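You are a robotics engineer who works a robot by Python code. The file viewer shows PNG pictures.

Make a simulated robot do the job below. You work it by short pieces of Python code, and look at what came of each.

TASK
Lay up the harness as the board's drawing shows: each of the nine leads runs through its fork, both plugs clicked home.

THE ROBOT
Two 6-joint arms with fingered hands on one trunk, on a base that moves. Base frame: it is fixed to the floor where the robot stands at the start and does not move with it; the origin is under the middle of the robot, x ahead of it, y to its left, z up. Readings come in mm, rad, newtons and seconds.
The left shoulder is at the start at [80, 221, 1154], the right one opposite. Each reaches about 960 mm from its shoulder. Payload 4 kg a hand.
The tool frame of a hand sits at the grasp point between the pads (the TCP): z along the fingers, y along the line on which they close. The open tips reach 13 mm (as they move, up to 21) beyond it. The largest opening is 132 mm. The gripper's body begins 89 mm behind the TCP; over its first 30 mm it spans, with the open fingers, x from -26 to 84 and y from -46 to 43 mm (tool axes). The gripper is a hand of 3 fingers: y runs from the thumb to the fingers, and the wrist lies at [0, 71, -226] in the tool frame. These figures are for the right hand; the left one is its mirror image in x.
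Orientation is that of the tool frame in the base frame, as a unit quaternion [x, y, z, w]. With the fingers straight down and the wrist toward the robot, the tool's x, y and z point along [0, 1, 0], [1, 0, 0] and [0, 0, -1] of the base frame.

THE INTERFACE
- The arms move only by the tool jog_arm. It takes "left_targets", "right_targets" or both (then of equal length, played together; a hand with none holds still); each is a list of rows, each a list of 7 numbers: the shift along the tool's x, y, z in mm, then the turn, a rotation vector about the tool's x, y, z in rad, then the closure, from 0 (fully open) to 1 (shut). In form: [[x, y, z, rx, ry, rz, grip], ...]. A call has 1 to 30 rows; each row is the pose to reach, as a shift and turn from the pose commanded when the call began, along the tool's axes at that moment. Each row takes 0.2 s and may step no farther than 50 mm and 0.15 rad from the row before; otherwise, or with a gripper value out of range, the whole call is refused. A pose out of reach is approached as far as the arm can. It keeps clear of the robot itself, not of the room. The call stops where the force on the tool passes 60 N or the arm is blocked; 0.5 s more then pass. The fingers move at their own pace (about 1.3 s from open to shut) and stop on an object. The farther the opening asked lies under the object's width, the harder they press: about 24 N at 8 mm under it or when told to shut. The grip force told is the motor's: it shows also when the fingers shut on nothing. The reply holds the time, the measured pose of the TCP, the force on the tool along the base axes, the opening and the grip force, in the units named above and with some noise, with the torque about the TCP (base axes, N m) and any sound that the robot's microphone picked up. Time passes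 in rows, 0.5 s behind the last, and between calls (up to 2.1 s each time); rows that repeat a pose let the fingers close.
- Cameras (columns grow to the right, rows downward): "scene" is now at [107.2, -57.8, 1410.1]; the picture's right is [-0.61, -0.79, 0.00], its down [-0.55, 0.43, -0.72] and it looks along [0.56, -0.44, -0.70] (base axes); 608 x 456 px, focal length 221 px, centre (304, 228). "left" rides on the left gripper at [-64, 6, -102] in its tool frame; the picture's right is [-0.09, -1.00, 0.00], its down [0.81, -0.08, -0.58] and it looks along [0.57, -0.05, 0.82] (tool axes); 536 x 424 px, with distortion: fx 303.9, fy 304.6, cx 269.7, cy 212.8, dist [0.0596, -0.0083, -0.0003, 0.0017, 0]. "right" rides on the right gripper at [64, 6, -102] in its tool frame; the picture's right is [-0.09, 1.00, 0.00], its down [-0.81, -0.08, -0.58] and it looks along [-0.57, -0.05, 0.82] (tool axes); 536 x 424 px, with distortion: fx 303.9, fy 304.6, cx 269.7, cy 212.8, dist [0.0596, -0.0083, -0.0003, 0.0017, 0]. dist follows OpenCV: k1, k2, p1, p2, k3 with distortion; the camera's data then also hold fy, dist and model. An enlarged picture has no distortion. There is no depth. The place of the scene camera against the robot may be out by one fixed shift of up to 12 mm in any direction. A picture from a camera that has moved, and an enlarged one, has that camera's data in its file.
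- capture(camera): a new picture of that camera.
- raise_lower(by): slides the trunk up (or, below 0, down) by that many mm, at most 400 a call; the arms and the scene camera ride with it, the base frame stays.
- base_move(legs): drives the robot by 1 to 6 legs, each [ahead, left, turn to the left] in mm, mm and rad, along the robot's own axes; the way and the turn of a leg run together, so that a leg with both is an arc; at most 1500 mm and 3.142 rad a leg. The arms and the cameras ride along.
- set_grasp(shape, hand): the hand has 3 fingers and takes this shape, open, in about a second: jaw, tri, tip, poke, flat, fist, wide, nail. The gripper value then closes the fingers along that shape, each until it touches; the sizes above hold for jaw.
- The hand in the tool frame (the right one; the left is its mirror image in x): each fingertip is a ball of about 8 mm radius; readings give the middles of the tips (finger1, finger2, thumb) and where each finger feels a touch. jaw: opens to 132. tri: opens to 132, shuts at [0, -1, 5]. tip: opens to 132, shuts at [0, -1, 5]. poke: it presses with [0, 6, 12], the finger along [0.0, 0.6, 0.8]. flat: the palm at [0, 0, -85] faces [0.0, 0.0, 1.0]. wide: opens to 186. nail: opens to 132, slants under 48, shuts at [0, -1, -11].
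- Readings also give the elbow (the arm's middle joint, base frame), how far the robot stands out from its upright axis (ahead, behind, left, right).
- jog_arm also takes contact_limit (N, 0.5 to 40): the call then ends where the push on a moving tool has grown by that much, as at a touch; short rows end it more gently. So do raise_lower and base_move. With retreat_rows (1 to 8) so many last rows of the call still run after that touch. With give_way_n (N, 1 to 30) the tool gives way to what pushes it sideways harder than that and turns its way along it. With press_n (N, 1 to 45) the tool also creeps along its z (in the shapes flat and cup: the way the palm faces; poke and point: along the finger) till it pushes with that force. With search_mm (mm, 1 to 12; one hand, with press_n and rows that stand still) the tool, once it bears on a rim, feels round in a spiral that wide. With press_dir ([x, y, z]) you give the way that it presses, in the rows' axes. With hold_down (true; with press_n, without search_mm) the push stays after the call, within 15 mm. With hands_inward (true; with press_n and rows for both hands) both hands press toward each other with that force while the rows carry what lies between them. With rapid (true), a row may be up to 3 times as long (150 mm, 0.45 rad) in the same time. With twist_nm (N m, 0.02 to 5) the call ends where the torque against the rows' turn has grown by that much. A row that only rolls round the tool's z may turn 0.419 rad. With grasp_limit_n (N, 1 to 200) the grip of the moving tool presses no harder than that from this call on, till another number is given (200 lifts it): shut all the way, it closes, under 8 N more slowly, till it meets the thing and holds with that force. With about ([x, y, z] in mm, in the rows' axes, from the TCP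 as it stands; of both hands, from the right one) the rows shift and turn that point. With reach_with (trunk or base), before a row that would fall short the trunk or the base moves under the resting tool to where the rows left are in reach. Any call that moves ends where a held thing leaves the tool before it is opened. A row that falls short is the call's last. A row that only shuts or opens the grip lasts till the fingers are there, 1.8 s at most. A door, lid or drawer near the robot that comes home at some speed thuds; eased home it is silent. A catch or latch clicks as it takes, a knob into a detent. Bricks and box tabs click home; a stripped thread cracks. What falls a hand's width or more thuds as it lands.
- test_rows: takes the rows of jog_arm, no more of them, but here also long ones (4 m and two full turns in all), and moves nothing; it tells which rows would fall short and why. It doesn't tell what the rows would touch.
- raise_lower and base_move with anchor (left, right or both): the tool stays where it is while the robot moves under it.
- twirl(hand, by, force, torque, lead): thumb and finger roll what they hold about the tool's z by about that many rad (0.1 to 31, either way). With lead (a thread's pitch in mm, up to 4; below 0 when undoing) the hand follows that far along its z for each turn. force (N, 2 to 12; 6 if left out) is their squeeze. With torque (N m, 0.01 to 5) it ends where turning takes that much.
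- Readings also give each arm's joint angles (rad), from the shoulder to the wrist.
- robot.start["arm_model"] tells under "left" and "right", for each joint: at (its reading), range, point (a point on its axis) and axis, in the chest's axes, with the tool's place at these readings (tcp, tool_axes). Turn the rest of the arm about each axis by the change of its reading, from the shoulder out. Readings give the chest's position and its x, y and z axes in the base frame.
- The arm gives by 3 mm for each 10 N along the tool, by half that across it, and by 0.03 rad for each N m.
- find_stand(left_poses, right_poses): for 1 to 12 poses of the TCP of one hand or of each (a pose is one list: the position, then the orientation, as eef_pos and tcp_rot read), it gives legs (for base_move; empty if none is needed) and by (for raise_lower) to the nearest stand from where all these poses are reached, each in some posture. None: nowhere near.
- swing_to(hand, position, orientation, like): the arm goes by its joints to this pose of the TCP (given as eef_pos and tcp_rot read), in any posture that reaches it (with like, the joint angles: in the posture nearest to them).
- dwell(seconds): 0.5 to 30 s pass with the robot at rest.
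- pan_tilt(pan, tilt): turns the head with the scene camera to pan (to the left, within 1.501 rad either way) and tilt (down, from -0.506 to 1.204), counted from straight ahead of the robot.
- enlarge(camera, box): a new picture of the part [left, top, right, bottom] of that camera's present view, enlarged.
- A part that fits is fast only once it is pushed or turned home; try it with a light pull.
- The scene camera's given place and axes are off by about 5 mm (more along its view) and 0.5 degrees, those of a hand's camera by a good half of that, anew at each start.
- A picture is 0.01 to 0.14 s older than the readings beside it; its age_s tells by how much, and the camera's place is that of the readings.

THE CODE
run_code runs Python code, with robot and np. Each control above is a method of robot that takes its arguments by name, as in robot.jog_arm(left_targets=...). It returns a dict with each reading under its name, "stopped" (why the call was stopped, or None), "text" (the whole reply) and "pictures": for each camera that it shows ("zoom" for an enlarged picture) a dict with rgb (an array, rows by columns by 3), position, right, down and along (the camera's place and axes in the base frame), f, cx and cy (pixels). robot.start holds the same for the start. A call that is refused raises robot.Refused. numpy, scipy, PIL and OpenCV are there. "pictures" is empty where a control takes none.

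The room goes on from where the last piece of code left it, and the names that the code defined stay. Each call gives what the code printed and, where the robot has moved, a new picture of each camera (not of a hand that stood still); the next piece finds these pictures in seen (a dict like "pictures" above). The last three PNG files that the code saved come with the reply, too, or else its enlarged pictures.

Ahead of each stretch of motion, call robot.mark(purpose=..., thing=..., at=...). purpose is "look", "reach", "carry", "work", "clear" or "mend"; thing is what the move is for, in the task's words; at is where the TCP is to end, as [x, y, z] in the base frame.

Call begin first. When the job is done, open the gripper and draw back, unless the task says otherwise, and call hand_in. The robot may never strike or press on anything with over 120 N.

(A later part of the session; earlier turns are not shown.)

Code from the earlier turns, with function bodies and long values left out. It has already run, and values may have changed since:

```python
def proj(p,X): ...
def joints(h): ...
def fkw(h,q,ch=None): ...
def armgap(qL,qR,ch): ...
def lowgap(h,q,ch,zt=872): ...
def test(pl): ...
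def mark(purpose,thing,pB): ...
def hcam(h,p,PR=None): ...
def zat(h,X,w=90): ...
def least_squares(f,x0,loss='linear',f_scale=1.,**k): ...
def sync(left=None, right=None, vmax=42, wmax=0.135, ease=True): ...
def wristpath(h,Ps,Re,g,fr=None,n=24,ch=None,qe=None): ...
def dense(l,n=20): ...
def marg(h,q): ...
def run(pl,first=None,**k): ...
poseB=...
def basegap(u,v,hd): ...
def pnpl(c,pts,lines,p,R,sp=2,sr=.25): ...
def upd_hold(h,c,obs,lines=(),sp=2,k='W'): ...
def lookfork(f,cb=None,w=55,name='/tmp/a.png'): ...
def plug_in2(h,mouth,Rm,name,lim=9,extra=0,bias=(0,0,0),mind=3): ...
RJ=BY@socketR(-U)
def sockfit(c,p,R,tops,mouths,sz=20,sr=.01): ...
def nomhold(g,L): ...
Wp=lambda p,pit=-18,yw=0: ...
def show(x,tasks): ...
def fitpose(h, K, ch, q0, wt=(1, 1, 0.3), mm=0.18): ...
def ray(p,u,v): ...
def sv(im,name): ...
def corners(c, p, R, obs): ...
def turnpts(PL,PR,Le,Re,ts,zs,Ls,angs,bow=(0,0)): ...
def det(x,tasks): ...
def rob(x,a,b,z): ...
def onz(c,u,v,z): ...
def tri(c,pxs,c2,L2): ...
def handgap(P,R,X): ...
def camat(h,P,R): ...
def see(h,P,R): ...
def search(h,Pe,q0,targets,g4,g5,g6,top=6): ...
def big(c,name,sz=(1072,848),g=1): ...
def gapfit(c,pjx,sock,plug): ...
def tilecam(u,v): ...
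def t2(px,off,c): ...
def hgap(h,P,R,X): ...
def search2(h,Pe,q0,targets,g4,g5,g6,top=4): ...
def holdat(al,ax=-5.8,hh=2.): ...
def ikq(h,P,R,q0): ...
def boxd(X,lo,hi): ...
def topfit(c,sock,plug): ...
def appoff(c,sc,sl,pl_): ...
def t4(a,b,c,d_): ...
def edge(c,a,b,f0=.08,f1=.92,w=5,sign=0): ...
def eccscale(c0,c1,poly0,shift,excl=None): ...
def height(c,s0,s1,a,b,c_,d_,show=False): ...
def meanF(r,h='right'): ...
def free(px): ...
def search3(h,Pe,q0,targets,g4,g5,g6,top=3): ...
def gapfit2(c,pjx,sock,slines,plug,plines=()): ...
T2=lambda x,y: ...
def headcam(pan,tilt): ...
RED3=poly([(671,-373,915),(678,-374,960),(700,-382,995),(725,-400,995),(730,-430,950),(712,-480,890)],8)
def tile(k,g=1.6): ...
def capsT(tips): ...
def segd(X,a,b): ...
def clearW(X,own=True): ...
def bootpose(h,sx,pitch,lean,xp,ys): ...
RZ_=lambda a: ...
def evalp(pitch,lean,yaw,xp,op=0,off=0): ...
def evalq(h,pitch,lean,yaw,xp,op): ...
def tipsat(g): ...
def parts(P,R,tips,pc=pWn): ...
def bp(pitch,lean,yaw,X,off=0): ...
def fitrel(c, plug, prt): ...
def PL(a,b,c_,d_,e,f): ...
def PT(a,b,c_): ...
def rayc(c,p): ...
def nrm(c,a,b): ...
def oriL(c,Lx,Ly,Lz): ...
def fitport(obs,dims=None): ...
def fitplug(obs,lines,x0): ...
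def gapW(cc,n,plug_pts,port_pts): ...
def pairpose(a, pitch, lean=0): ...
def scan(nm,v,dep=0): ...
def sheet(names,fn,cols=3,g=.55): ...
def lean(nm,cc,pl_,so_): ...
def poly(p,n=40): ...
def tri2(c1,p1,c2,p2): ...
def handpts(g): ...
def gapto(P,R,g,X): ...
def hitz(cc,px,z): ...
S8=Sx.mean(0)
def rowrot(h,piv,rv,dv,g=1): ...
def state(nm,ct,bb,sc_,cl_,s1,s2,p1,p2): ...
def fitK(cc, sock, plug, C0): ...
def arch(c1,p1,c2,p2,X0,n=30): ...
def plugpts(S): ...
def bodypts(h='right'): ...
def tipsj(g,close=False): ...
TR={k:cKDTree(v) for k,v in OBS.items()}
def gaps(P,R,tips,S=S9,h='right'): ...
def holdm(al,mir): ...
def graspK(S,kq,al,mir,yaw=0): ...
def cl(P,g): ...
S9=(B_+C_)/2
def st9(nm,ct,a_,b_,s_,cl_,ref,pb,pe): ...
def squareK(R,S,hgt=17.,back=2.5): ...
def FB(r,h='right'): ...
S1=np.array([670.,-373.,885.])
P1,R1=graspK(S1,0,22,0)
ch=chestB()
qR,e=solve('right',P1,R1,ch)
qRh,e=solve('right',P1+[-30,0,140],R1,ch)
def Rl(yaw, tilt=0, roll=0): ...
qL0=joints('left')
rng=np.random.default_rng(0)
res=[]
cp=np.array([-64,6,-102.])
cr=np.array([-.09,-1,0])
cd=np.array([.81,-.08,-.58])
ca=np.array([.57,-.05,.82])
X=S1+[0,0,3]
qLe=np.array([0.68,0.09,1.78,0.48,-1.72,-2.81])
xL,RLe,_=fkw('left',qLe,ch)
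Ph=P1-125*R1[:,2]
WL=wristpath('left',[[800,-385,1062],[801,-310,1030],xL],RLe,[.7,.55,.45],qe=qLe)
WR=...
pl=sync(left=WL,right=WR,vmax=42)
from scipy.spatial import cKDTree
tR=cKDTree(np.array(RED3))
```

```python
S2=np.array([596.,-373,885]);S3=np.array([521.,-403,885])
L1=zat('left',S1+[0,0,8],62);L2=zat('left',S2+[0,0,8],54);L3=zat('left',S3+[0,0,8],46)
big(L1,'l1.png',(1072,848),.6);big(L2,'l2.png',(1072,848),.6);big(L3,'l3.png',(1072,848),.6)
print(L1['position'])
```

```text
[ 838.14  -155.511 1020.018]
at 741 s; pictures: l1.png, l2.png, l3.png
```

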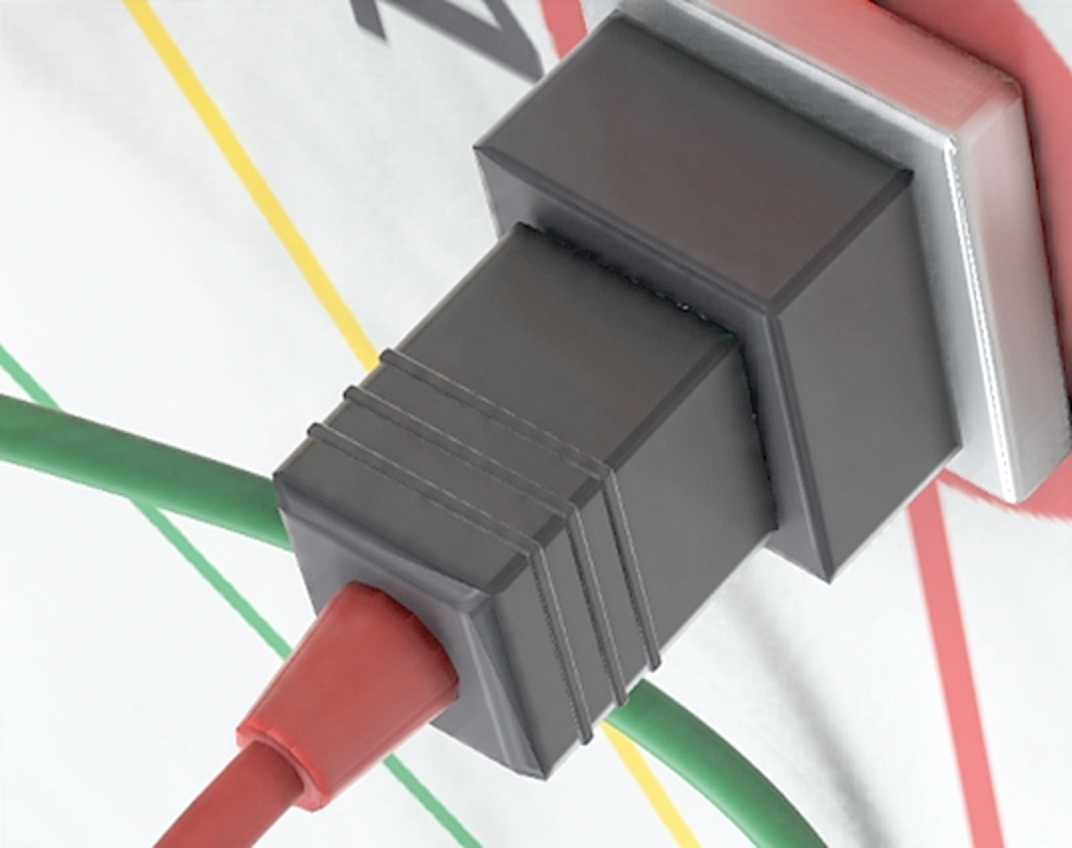

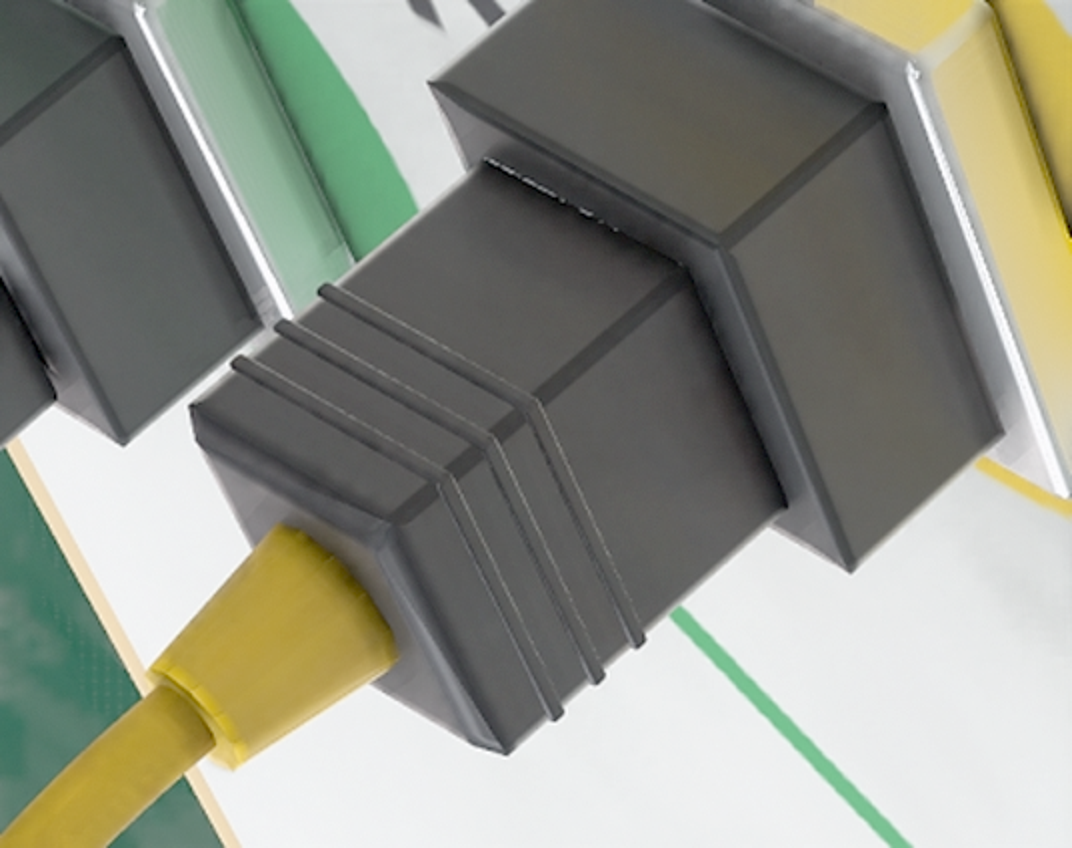

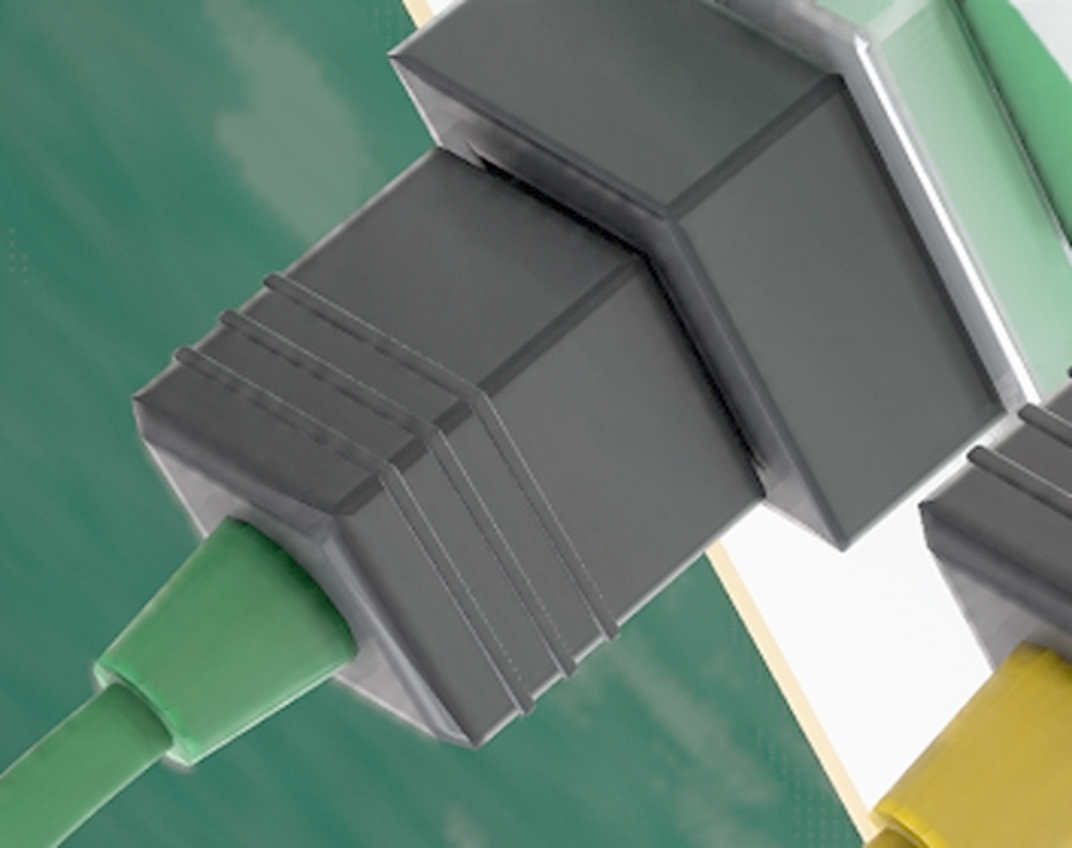

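```python
SK={1:S1,2:S2,3:S3,4:np.array([520.,-538,885]),5:np.array([520.,-619,885]),6:np.array([520.,-698,885]),7:np.array([519.,-834,885]),8:S8,9:S9}
cl=robot.capture(camera='left')['pictures']['left'];cl=hcam('left',cl)
for k,s in SK.items(): print(k,np.round(proj(cl,s)),round(np.linalg.norm(s-cl['position'])))
big(zat('left',SK[5]+[0,0,8],90),'l4.png',(1072,848),.6)
big(zat('left',SK[9]+[0,0,8],60),'l5.png',(1072,848),.6)
big(zat('left',np.array([857,-600,900.]),120),'l6.png',(1072,848),.8)
```

```text
1 [226. 116.] 306
2 [170.  84.] 352
3 [133.  79.] 424
4 [173. 151.] 516
5 [188. 179.] 578
6 [200. 200.] 643
7 [214. 226.] 762
8 [239. 247.] 761
9 [263. 264.] 740
at 741 s; pictures: l4.png, l5.png, l6.png
```

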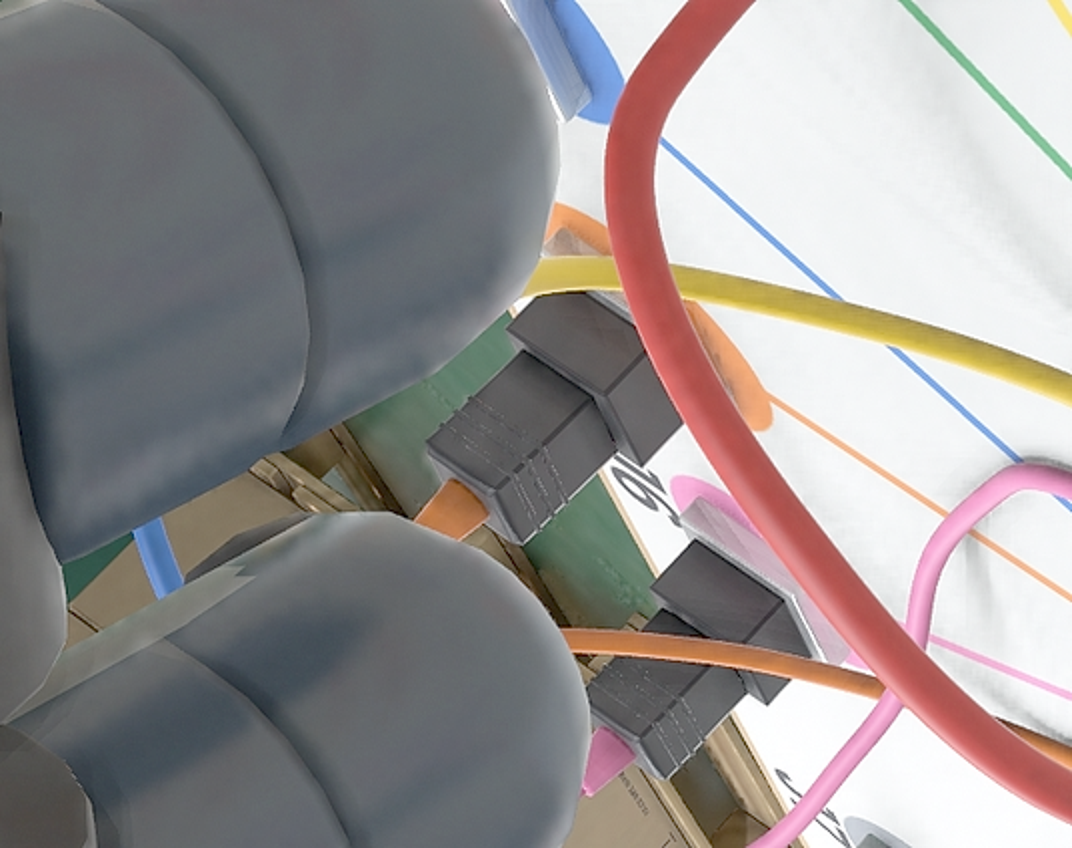

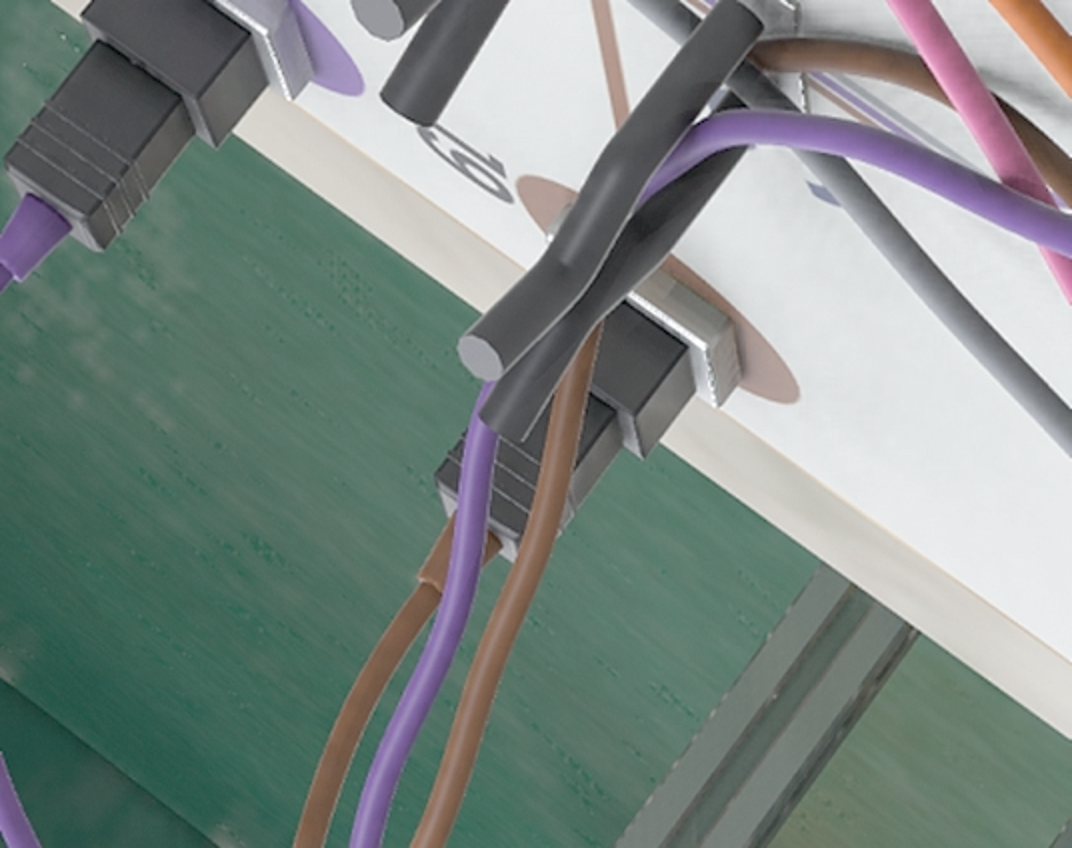

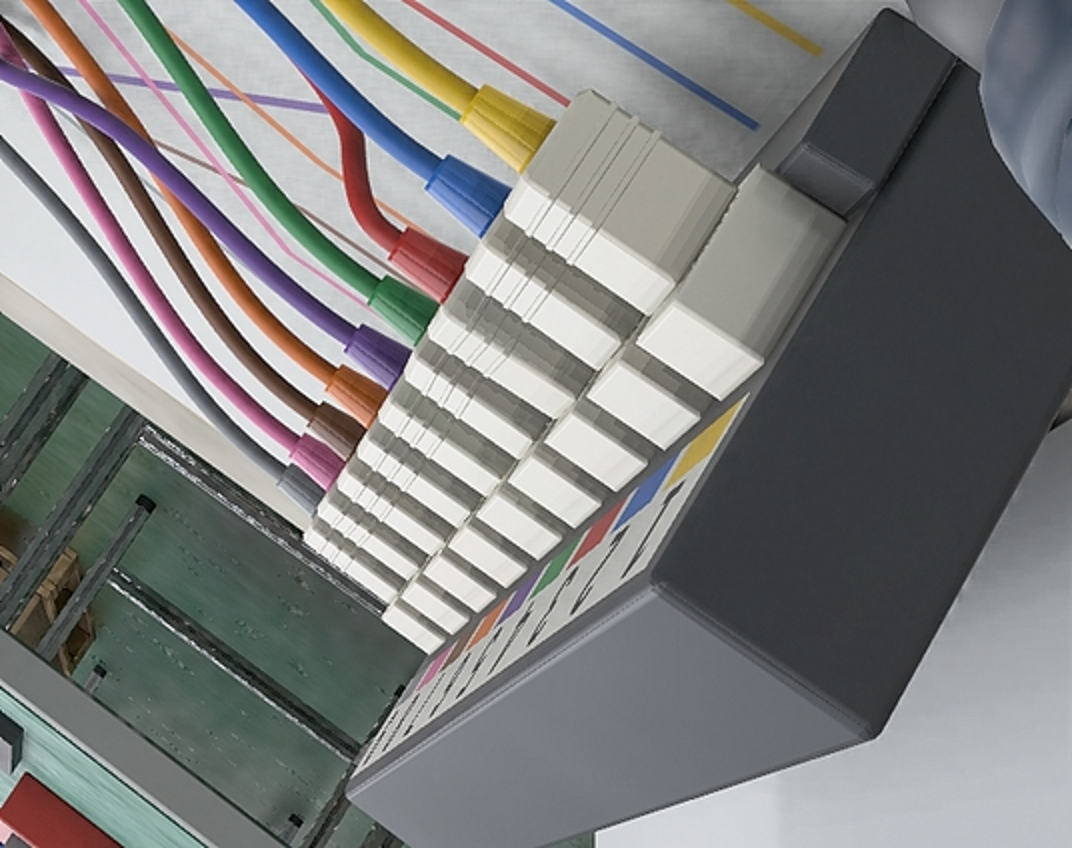

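```python
L5=zat('left',SK[5]+[0,0,4],32);L8=zat('left',SK[8]+[0,0,4],26);L7=zat('left',SK[7]+[0,0,4],26)
big(L5,'l5.png',(1072,848),.6);big(L8,'l8.png',(1072,848),.6);big(L7,'l7.png',(1072,848),.6)
def prd(c,sl,sr,pl_,pr_,S):
    H_=c['rgb'].shape[1]/1072
    f=lambda px:rayc(c,(np.array(px)+.5)*H_-.5)
    o=c['position'];hz=lambda v,z:o+v*(z-o[2])/v[2]
    # socket centre from its two side corners, scale from their distance
    a,b=f(sl),f(sr);z=885.
    A,B=hz(a,z),hz(b,z);C=(A+B)/2
    res=lambda x:np.r_[np.cross(f(pl_),np.array([C[0]+x[1],C[1]+x[2],z+x[0]])-o),np.cross(f(pr_),np.array([C[0]-x[1],C[1]-x[2],z+x[0]])-o)]
    s=least_squares(res,[0,-8,8]);return s.x.round(2),np.linalg.norm(A-B).round(1),C.round(1)
print('red',prd(L1,(476,149),(829,579),(521,225),(778,530),S1),prd(L1,(476,149),(829,579),(274,474),(546,778),S1))
print('yel',prd(L2,(429,83),(850,571),(486,162),(786,509),S2),prd(L2,(429,83),(850,571),(192,406),(506,753),S2))
print('grn',prd(L3,(390,56),(843,548),(439,147),(764,494),S3),prd(L3,(390,56),(843,548),(134,400),(475,746),S3))
```

```text
red (array([ 0.35, -3.73,  3.69]), np.float64(14.7), array([ 646.6, -375.2,  885. ])) (array([10.9 , -3.97,  3.52]), np.float64(14.7), array([ 646.6, -375.2,  885. ]))
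yel (array([ 0.23, -3.6 ,  3.88]), np.float64(14.9), array([ 570.8, -376.3,  885. ])) (array([10.86, -3.79,  3.78]), np.float64(14.9), array([ 570.8, -376.3,  885. ]))
grn (array([ 0.65, -3.78,  3.75]), np.float64(14.9), array([ 494.2, -407.3,  885. ])) (array([11.35, -4.15,  3.54]), np.float64(14.9), array([ 494.2, -407.3,  885. ]))
at 741 s; pictures: l5.png, l8.png, l7.png
```

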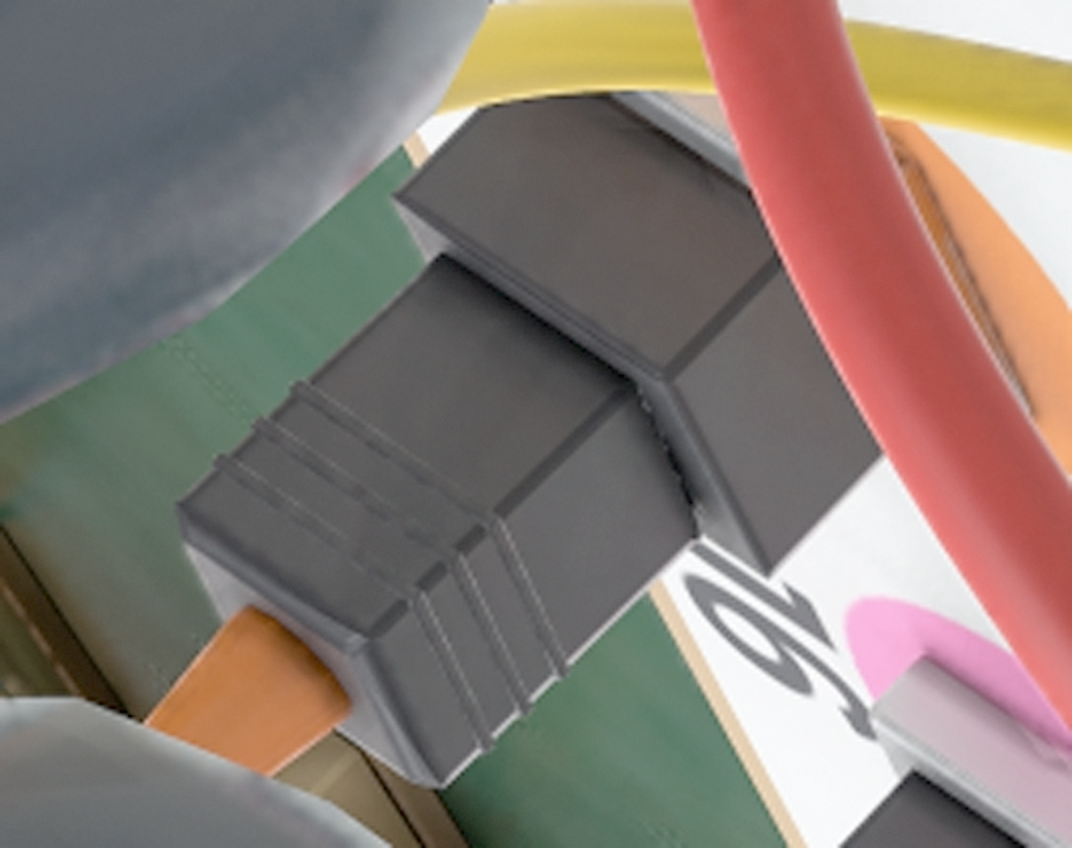

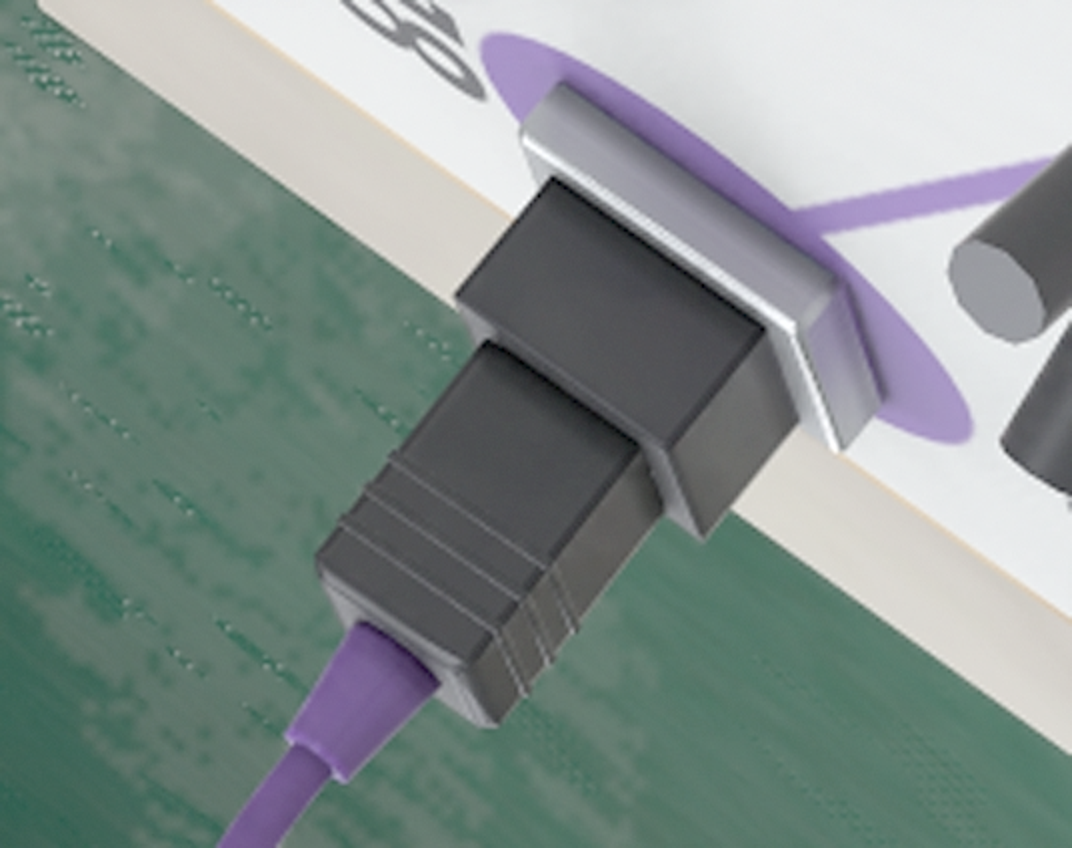

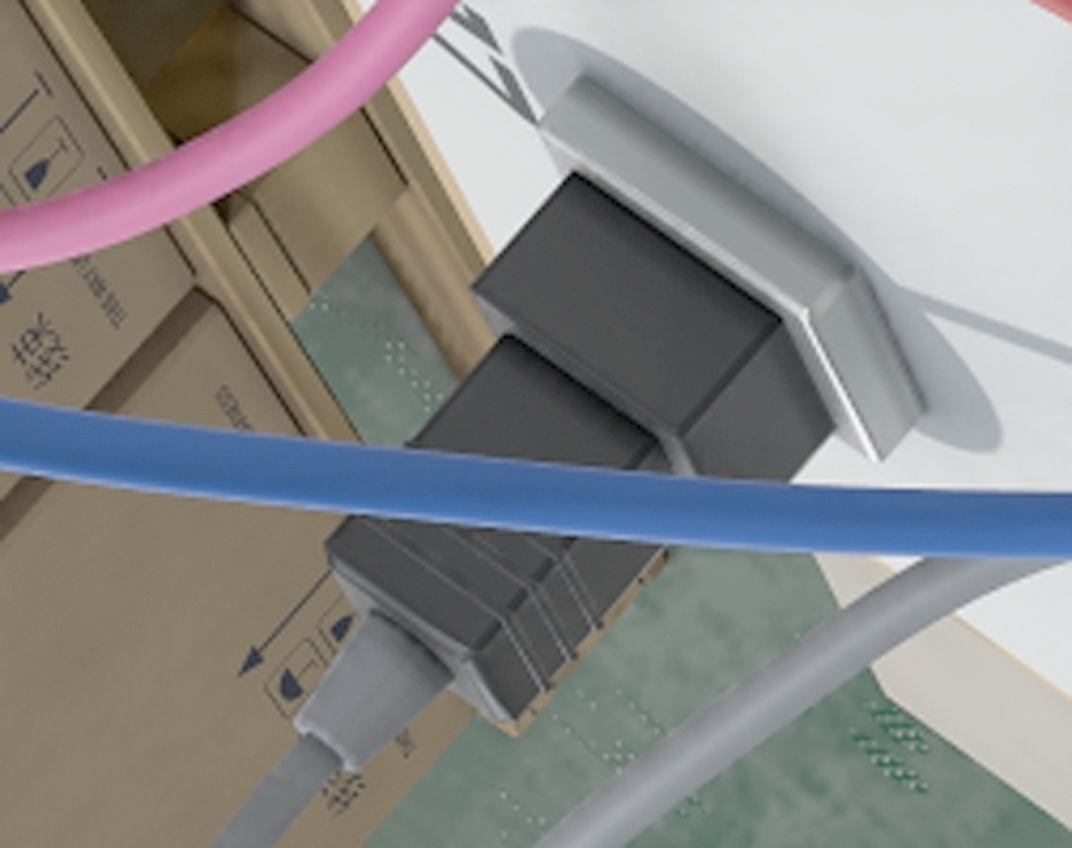

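```python
def prd(c,sl,sr,pl_,pr_):
    f=lambda px:rayc(c,np.array(px,float));o=c['position'];hz=lambda v,z:o+v*(z-o[2])/v[2]
    A,B=hz(f(sl),885.),hz(f(sr),885.);C=(A+B)/2;D=(A-B)/2
    # diagonal is known to be at 45 deg; fit centre + half diagonal
    def rs(x): 
        c_=np.array([x[0],x[1],885.]);e=np.array([-1,1,0.])*x[2];return np.r_[np.cross(f(sl),c_+e-o),np.cross(f(sr),c_-e-o)]
    x=least_squares(rs,[C[0],C[1],10]).x;C=np.array([x[0],x[1],885.]);k=10.3/x[2]
    def res(y):
        c_=C+[y[2]*-.707,y[2]*.707,y[0]];e=np.array([-1,1,0.])*y[1];return np.r_[np.cross(f(pl_),c_+e-o),np.cross(f(pr_),c_-e-o)]
    s=least_squares(res,[0,8,0]);return (s.x*k).round(2),round(x[2],2)
for nm,c,sl,sr,b1,b2,t1,t2 in [('red',L1,(476,149),(829,579),(521,225),(778,530),(274,474),(546,778)),
 ('yel',L2,(429,83),(850,571),(486,162),(786,509),(192,406),(506,753)),
 ('grn',L3,(390,56),(843,548),(439,147),(764,494),(134,400),(475,746)),
 ('org',L5,(394,197),(769,573),(444,255),(698,535),(180,506),(441,785)),
 ('pur',L8,(456,296),(702,538),(487,341),(664,512),(316,556),(497,724))]:
    print(nm,prd(c,sl,sr,b1,b2),prd(c,sl,sr,t1,t2))
```

```text
red (array([ 0.66,  7.39, -0.24]), np.float64(10.37)) (array([21.  ,  7.41, -0.68]), np.float64(10.37))
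yel (array([ 0.45,  7.33, -0.05]), np.float64(10.46)) (array([20.74,  7.32,  0.03]), np.float64(10.46))
grn (array([ 1.26,  7.31, -0.09]), np.float64(10.46)) (array([21.67,  7.33, -0.51]), np.float64(10.46))
org (array([0.83, 7.33, 0.11]), np.float64(10.36)) (array([21.19,  7.32,  0.71]), np.float64(10.36))
pur (array([ 0.71,  7.35, -0.22]), np.float64(10.31)) (array([21.32,  7.32, -0.58]), np.float64(10.31))
at 741 s; pictures: none, as the robot has not moved
```

```python
Z1=zat('right',S1+[0,0,10],80);big(Z1,'r1.png',(1072,848),.6)
CL=zat('left',np.array([600,-400,930.]),200);big(CL,'cl.png',(1072,848),.8)
CR=zat('right',np.array([620,-420,930.]),330);big(CR,'cr.png',(1072,848),.8)
```

```text
at 741 s; pictures: r1.png, cl.png, cr.png
```

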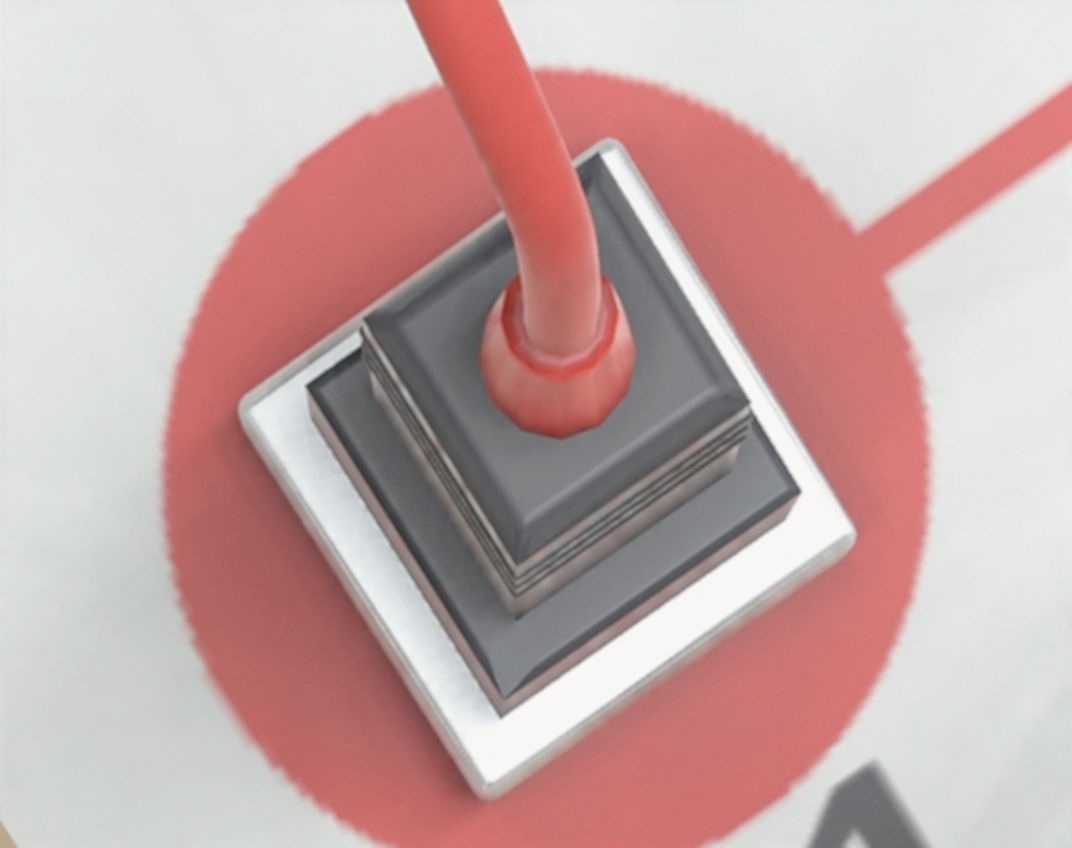

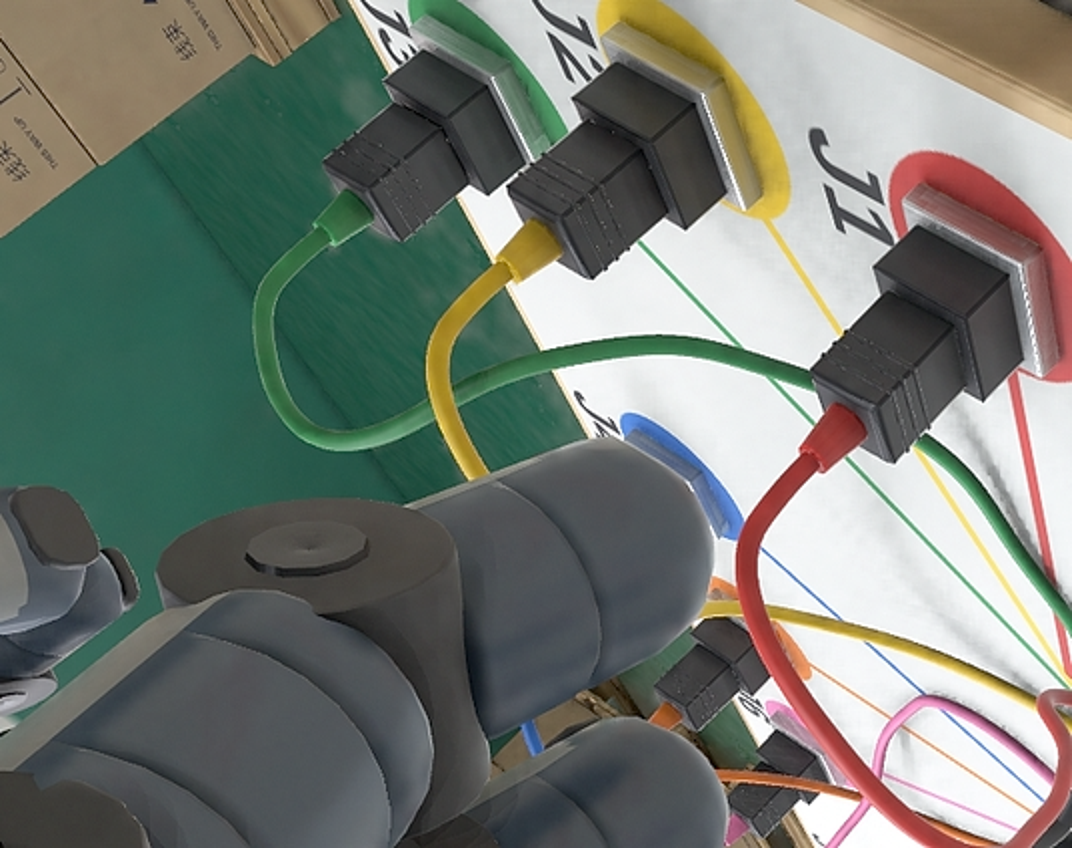

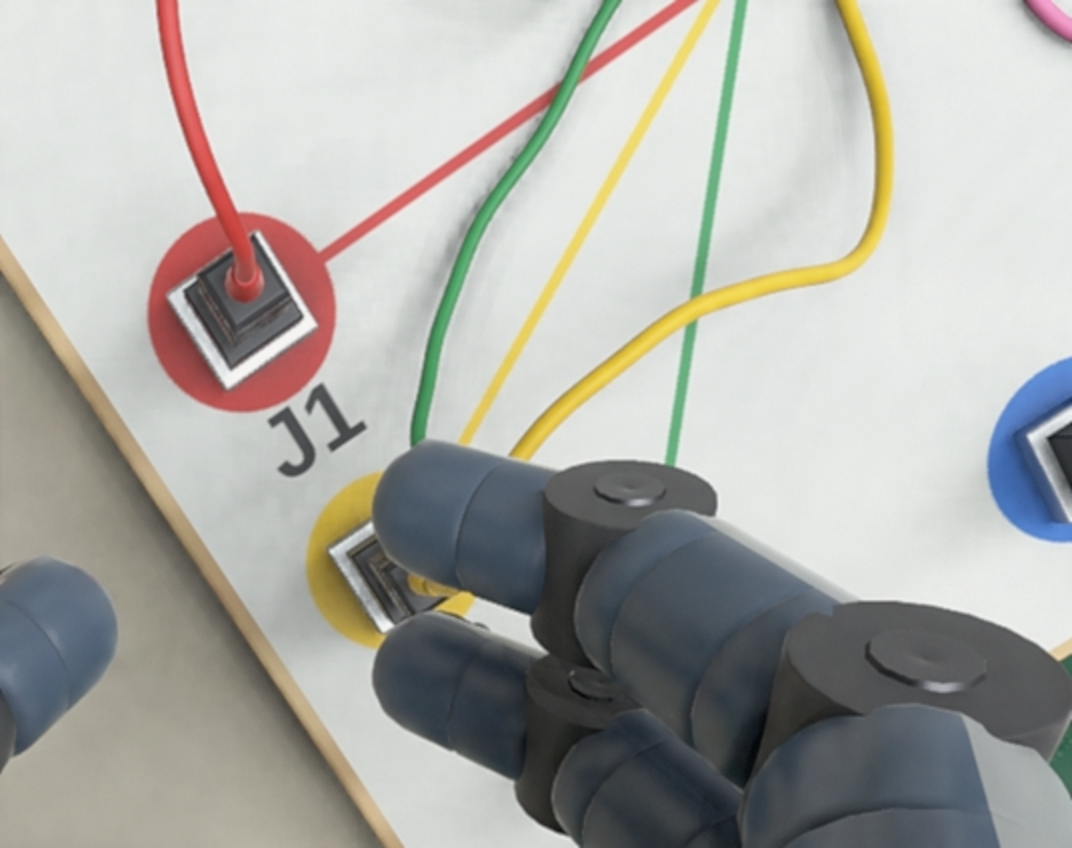

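```python
a,b,n_=hitz(Z1,(308,385),885),hitz(Z1,(799,490),885),hitz(Z1,(503,698),885)
print(a.round(1),b.round(1),n_.round(1),np.linalg.norm(a-b),(a+b)/2)
tp=[hitz(Z1,p,906) for p in [(364,321),(749,406),(518,565),(597,155)]];print(np.round(tp,1),np.mean(tp,0))
S1=np.r_[((a+b)/2)[:2],885.]
SC=zat('scene',np.array([640,-420,900.]),100);print(SC['rgb'].shape)
k_=SC['rgb'].shape[1]*2/1200
def arch2(c1,p1,c2,p2,X0,n=24):
    X,E=arch(c1,p1,c2,p2,X0,n);return X,E
YE,e1=arch(CL,[(510,268),(455,310),(437,370),(450,435),(480,480)],SC,np.array([(570,638),(553,595),(550,540),(570,490),(610,445),(660,405),(720,380)])*k_,np.array([595.,-373,916]),16)
GN,e2=arch(CL,[(325,235),(275,280),(262,340),(285,410),(340,441),(430,412),(550,360),(680,345),(810,378)],SC,np.array([(825,730),(760,670),(680,600),(620,577),(572,577),(562,540),(600,430),(660,290),(700,200)])*k_,np.array([520.,-403,916]),26)
print(np.c_[YE,e1].round(0));print(np.c_[GN,e2].round(0))
```

```text
[ 680.1 -363.5  885. ] [ 659.3 -383.9  885. ] [ 659.4 -363.1  885. ] 29.18640503947284 [ 669.718 -373.704  885.   ]
[[ 678.  -366.4  906. ]
 [ 662.9 -380.9  906. ]
 [ 663.2 -366.2  906. ]
 [ 677.8 -381.2  906. ]] [ 670.474 -373.672  906.   ]
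(456, 608, 3)
[[ 595. -373.  916.    0.]
 [ 594. -373.  919.    0.]
 [ 593. -373.  922.    0.]
 [ 593. -373.  926.    0.]
 [ 594. -373.  928.    0.]
 [ 595. -374.  931.    0.]
 [ 596. -374.  934.    0.]
 [ 598. -375.  937.    0.]
 [ 599. -376.  940.    0.]
 [ 601. -378.  942.    0.]
 [ 602. -379.  943.    0.]
 [ 604. -381.  945.    0.]
 [ 606. -383.  946.    0.]
 [ 608. -385.  947.    0.]
 [ 610. -387.  948.    0.]
 [ 612. -389.  948.    0.]]
[[ 520. -403.  916.    0.]
 [ 520. -402.  923.    0.]
 [ 522. -402.  930.    0.]
 [ 527. -401.  936.    0.]
 [ 534. -400.  943.    0.]
 [ 542. -400.  948.    0.]
 [ 550. -399.  952.    0.]
 [ 558. -399.  954.    0.]
 [ 568. -397.  955.    0.]
 [ 576. -396.  953.    0.]
 [ 580. -395.  949.    0.]
 [ 582. -395.  944.    0.]
 [ 585. -395.  938.    0.]
 [ 586. -396.  933.    0.]
 [ 588. -396.  927.    0.]
 [ 596. -391.  924.    1.]
 [ 603. -386.  921.    1.]
 [ 608. -384.  918.    0.]
 [ 612. -385.  914.    0.]
 [ 615. -386.  909.    0.]
 [ 618. -388.  905.    0.]
 [ 621. -389.  901.    0.]
 [ 625. -391.  897.    0.]
 [ 629. -394.  894.    0.]
 [ 632. -397.  891.    0.]
 [ 636. -401.  888.    0.]]
at 741 s; pictures: 1731_zoom.png
```

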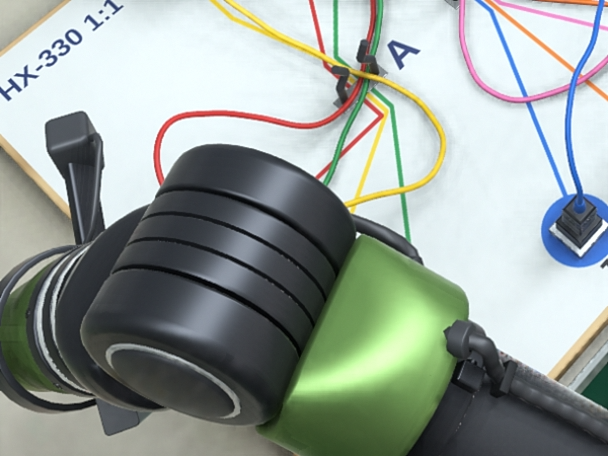

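```python
YE2=np.r_[YE,dense([YE[-1],np.array([622.,-405,948]),np.array([630.,-430,940]),np.array([630.,-470,915])],6)]
def plugpts(S): return np.array([S+[x,y,z] for x in(-7.5,0,7.5) for y in(-7.5,0,7.5) for z in(0,7,14,21)]+[S+[0,0,z] for z in (25,30)])
TR9=TR
TR={'red':cKDTree(np.array(RED3)),'yellow':cKDTree(YE2),'green':cKDTree(GN),'plugs':cKDTree(np.r_[plugpts(S2),plugpts(S3)])}
P1,R1=graspK(S1,0,22,0);print(P1)
for off,g in [((0,0,0),.76),((-4,3,16),.76),((-10,7,40),.76),((-22,17,75),.76)]:
    print(off,{k:round(float(x),1) for k,x in gaps(P1+np.array(off),R1,tipsj(g),S1).items()})
print('closed',{k:round(float(x),1) for k,x in gaps(P1,R1,tipsj(1,True),S1).items()})
print([ (RJ.T@(P1+R1@np.array(t)-S1)).round(1) for t in tipsj(1,True)],[(P1+R1@np.array(t)-S1).round(1) for t in tipsj(1,True)],[(P1+R1@np.array(t)-S1).round(1) for t in tipsj(.76)])
print(squareK(R1,S1))
```

```text
[ 663.882 -365.332  903.904]
(0, 0, 0) {'red': 10.5, 'yellow': -5.1, 'green': 3.5, 'plugs': 19.6, 'board': 18.6, 'sock': 10.3}
(-4, 3, 16) {'red': 10.6, 'yellow': -5.9, 'green': 11.0, 'plugs': 22.5, 'board': 34.6, 'sock': 24.4}
(-10, 7, 40) {'red': 14.9, 'yellow': 0.4, 'green': 20.9, 'plugs': 32.3, 'board': 58.6, 'sock': 47.6}
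(-22, 17, 75) {'red': 31.3, 'yellow': 22.4, 'green': 41.5, 'plugs': 51.5, 'board': 93.6, 'sock': 84.3}
closed {'red': 7.6, 'yellow': 9.7, 'green': 21.3, 'plugs': 28.2, 'board': 20.0, 'sock': 3.4}
[array([-20.6,  13.8,   3.6]), array([-12. , -13.8,  14.5]), array([-16.9, -12.3,   2.9])] [array([ -3.7, -13.8,  20.6]), array([-14.4,  13.9,  12. ]), array([-2.8, 12.3, 16.9])] [array([ -6.4, -19.1,  19.8]), array([-25.6,  -8.9,  10.7]), array([ 7.4, 29.3, 14.4])]
(array([ 664.426, -365.014,  902.971]), array([[ 0.821, -0.47 ,  0.324],
       [-0.464, -0.88 , -0.102],
       [ 0.333, -0.067, -0.941]]), array([ 6.826, -0.055,  0.93 ]))
at 741 s; pictures: none, as the robot has not moved
```

```python
Pq,Rq,_=squareK(R1,S1,17.,2.5)
for g in(.76,.79,.81):
  for off in [(0,0,0),(-2,1,14),(-2,3,30),(-8,10,55),(-22,20,85)]:
    print(g,off,{k:round(float(x),1) for k,x in gaps(Pq+np.array(off),Rq,tipsj(g),S1).items()})
  print([(Pq+Rq@np.array(t)-S1).round(1) for t in tipsj(g)])
print('closed',{k:round(float(x),1) for k,x in gaps(Pq,Rq,tipsj(1,True),S1).items()},[(Pq+Rq@np.array(t)-S1).round(1) for t in tipsj(1,True)])
```

```text
0.76 (0, 0, 0) {'red': 8.1, 'yellow': -7.9, 'green': 1.9, 'plugs': 19.7, 'board': 15.3, 'sock': 8.0}
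0.76 (-2, 1, 14) {'red': 10.0, 'yellow': -7.7, 'green': 9.5, 'plugs': 22.8, 'board': 29.3, 'sock': 18.6}
0.76 (-2, 3, 30) {'red': 9.2, 'yellow': -3.4, 'green': 19.2, 'plugs': 30.5, 'board': 45.3, 'sock': 31.7}
0.76 (-8, 10, 55) {'red': 12.1, 'yellow': 9.9, 'green': 32.0, 'plugs': 41.5, 'board': 70.3, 'sock': 57.0}
0.76 (-22, 20, 85) {'red': 33.6, 'yellow': 30.0, 'green': 47.3, 'plugs': 58.8, 'board': 100.3, 'sock': 90.1}
[array([ -5.4, -18.7,  15.6]), array([-24.8,  -7.8,   7.7]), array([ 7.6, 30.2, 16.1])]
0.79 (0, 0, 0) {'red': 8.1, 'yellow': -6.9, 'green': 2.9, 'plugs': 19.7, 'board': 15.5, 'sock': 7.3}
0.79 (-2, 1, 14) {'red': 8.0, 'yellow': -6.3, 'green': 10.6, 'plugs': 23.2, 'board': 29.5, 'sock': 18.0}
0.79 (-2, 3, 30) {'red': 7.2, 'yellow': -1.7, 'green': 20.1, 'plugs': 31.2, 'board': 45.5, 'sock': 31.4}
0.79 (-8, 10, 55) {'red': 10.6, 'yellow': 11.4, 'green': 33.1, 'plugs': 42.3, 'board': 70.5, 'sock': 56.8}
0.79 (-22, 20, 85) {'red': 33.0, 'yellow': 31.4, 'green': 48.8, 'plugs': 59.6, 'board': 100.5, 'sock': 89.9}
[array([ -4.5, -16.9,  15.7]), array([-23.9,  -6. ,   7.9]), array([ 6.7, 28.4, 15.9])]
0.81 (0, 0, 0) {'red': 8.1, 'yellow': -6.1, 'green': 3.6, 'plugs': 19.7, 'board': 15.6, 'sock': 6.8}
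0.81 (-2, 1, 14) {'red': 6.6, 'yellow': -5.2, 'green': 11.2, 'plugs': 23.5, 'board': 29.6, 'sock': 17.6}
0.81 (-2, 3, 30) {'red': 5.9, 'yellow': -0.5, 'green': 20.6, 'plugs': 31.7, 'board': 45.6, 'sock': 31.2}
0.81 (-8, 10, 55) {'red': 9.6, 'yellow': 12.4, 'green': 33.9, 'plugs': 42.9, 'board': 70.6, 'sock': 56.7}
0.81 (-22, 20, 85) {'red': 32.6, 'yellow': 32.3, 'green': 49.7, 'plugs': 60.2, 'board': 100.6, 'sock': 89.7}
[array([ -3.8, -15.7,  15.8]), array([-23.2,  -4.8,   7.9]), array([ 6. , 27.2, 15.8])]
closed {'red': 8.0, 'yellow': 4.9, 'green': 19.4, 'plugs': 27.8, 'board': 19.4, 'sock': 3.4} [array([ -2.8, -13.5,  17. ]), array([-13.9,  14.9,  11.8]), array([-2.3, 12.9, 16.4])]
at 741 s; pictures: none, as the robot has not moved
```

```python
CL2=zat('left',np.array([700,-420,925.]),170);big(CL2,'cl.png',(1072,848),.8)
```

```text
at 741 s; pictures: cl.png
```

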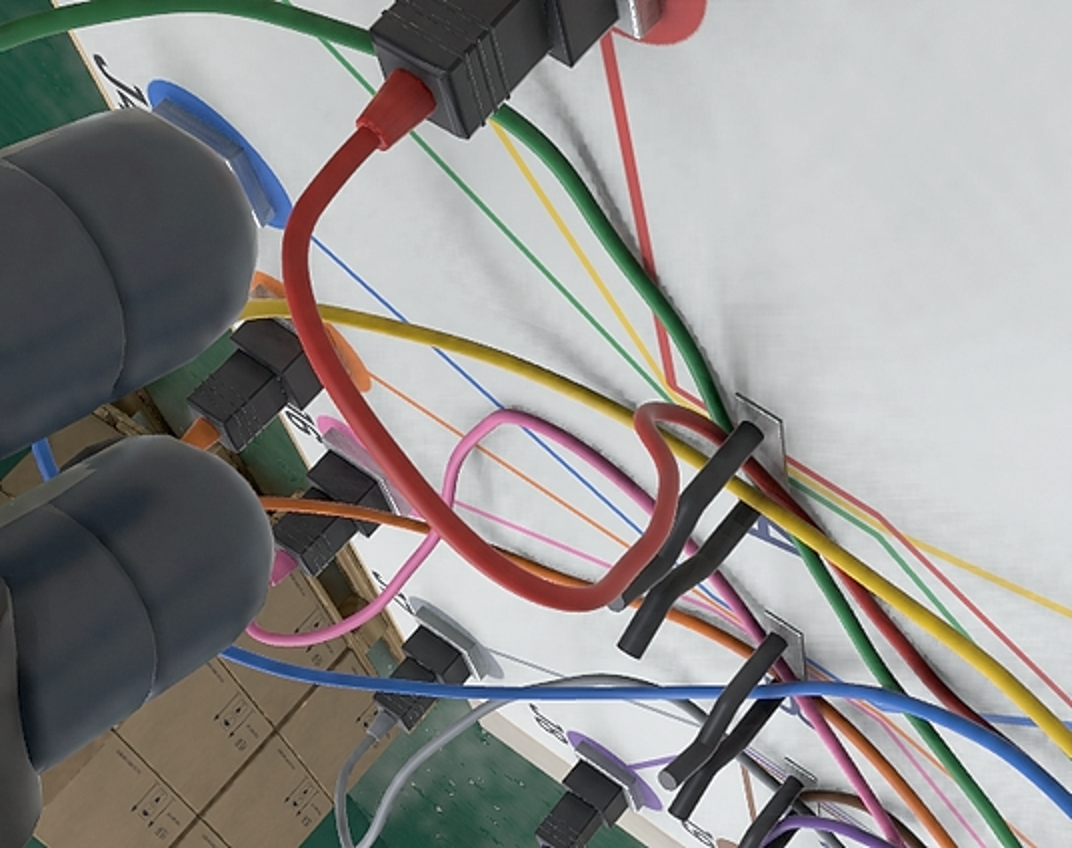

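```python
RD,e3=arch(CL2,[(370,135),(320,195),(296,260),(315,345),(380,460),(470,550),(570,597),(620,580),(662,520),(665,470),(645,425),(665,412)],SC,np.array([(400,463),(350,410),(310,335),(303,280),(330,228),(400,214),(500,222),(600,240),(660,215)])*k_,np.array([670.8,-373.7,916]),26)
print(np.c_[RD,e3].round(0))
TR['red']=cKDTree(np.r_[dense(list(RD),3),[S1+[0.8,0,z] for z in(24,28)]])
for al in(8,12,16,22):
    Pq,Rq,_=squareK(graspK(S1,0,al,0)[1],S1,16.5,2.0)
    q,e=ikq('right',Pq,Rq,joints('right'))
    print(al,{k:round(float(x),1) for k,x in gaps(Pq,Rq,tipsj(.79),S1).items()},round(armgap(joints('left'),q,ch)),round(marg('right',q),2))
    print('   closed',{k:round(float(x),1) for k,x in gaps(Pq,Rq,tipsj(1,True),S1).items()},[(Pq+Rq@np.array(t)-S1).round(1) for t in tipsj(1,True)])
```

```text
[[ 671. -374.  916.    0.]
 [ 671. -373.  922.    0.]
 [ 672. -373.  927.    0.]
 [ 674. -373.  932.    0.]
 [ 677. -372.  938.    0.]
 [ 681. -373.  942.    0.]
 [ 685. -373.  945.    0.]
 [ 689. -374.  948.    0.]
 [ 694. -375.  950.    0.]
 [ 698. -376.  952.    0.]
 [ 702. -378.  953.    0.]
 [ 706. -380.  954.    0.]
 [ 710. -383.  955.    0.]
 [ 714. -385.  955.    0.]
 [ 718. -388.  955.    0.]
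 [ 722. -391.  954.    0.]
 [ 725. -395.  953.    0.]
 [ 728. -400.  951.    0.]
 [ 729. -410.  946.    1.]
 [ 726. -421.  938.    0.]
 [ 725. -426.  931.    0.]
 [ 721. -434.  922.    0.]
 [ 713. -444.  913.    0.]
 [ 705. -453.  904.    0.]
 [ 694. -461.  897.    0.]
 [ 692. -466.  889.    0.]]
8 {'red': 9.4, 'yellow': -6.4, 'green': -3.1, 'plugs': 12.6, 'board': 10.8, 'sock': 2.1} 126 0.63
   closed {'red': 5.0, 'yellow': -7.6, 'green': 8.3, 'plugs': 18.0, 'board': 17.0, 'sock': 1.5} [array([ -2.3, -13.5,  16.4]), array([-11.8,  14.9,   8.7]), array([-1.7, 12.9, 16. ])]
12 {'red': 9.3, 'yellow': -6.8, 'green': -1.4, 'plugs': 14.9, 'board': 11.9, 'sock': 3.4} 124 0.64
   closed {'red': 5.0, 'yellow': -4.4, 'green': 11.8, 'plugs': 21.2, 'board': 17.5, 'sock': 1.7} [array([ -2.3, -13.5,  16.4]), array([-12.3,  14.9,   9.4]), array([-1.7, 12.9, 15.9])]
16 {'red': 9.3, 'yellow': -9.0, 'green': 0.4, 'plugs': 17.1, 'board': 13.1, 'sock': 4.7} 123 0.67
   closed {'red': 5.0, 'yellow': -0.6, 'green': 14.9, 'plugs': 24.1, 'board': 18.0, 'sock': 2.0} [array([ -2.3, -13.5,  16.5]), array([-12.8,  14.9,  10.1]), array([-1.7, 12.9, 15.9])]
22 {'red': 9.3, 'yellow': -6.4, 'green': 3.0, 'plugs': 19.9, 'board': 15.0, 'sock': 6.6} 121 0.72
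   closed {'red': 5.0, 'yellow': 5.0, 'green': 19.6, 'plugs': 28.0, 'board': 18.9, 'sock': 2.8} [array([ -2.3, -13.5,  16.5]), array([-13.4,  14.9,  11.3]), array([-1.8, 12.9, 15.9])]
at 741 s; pictures: none, as the robot has not moved
```

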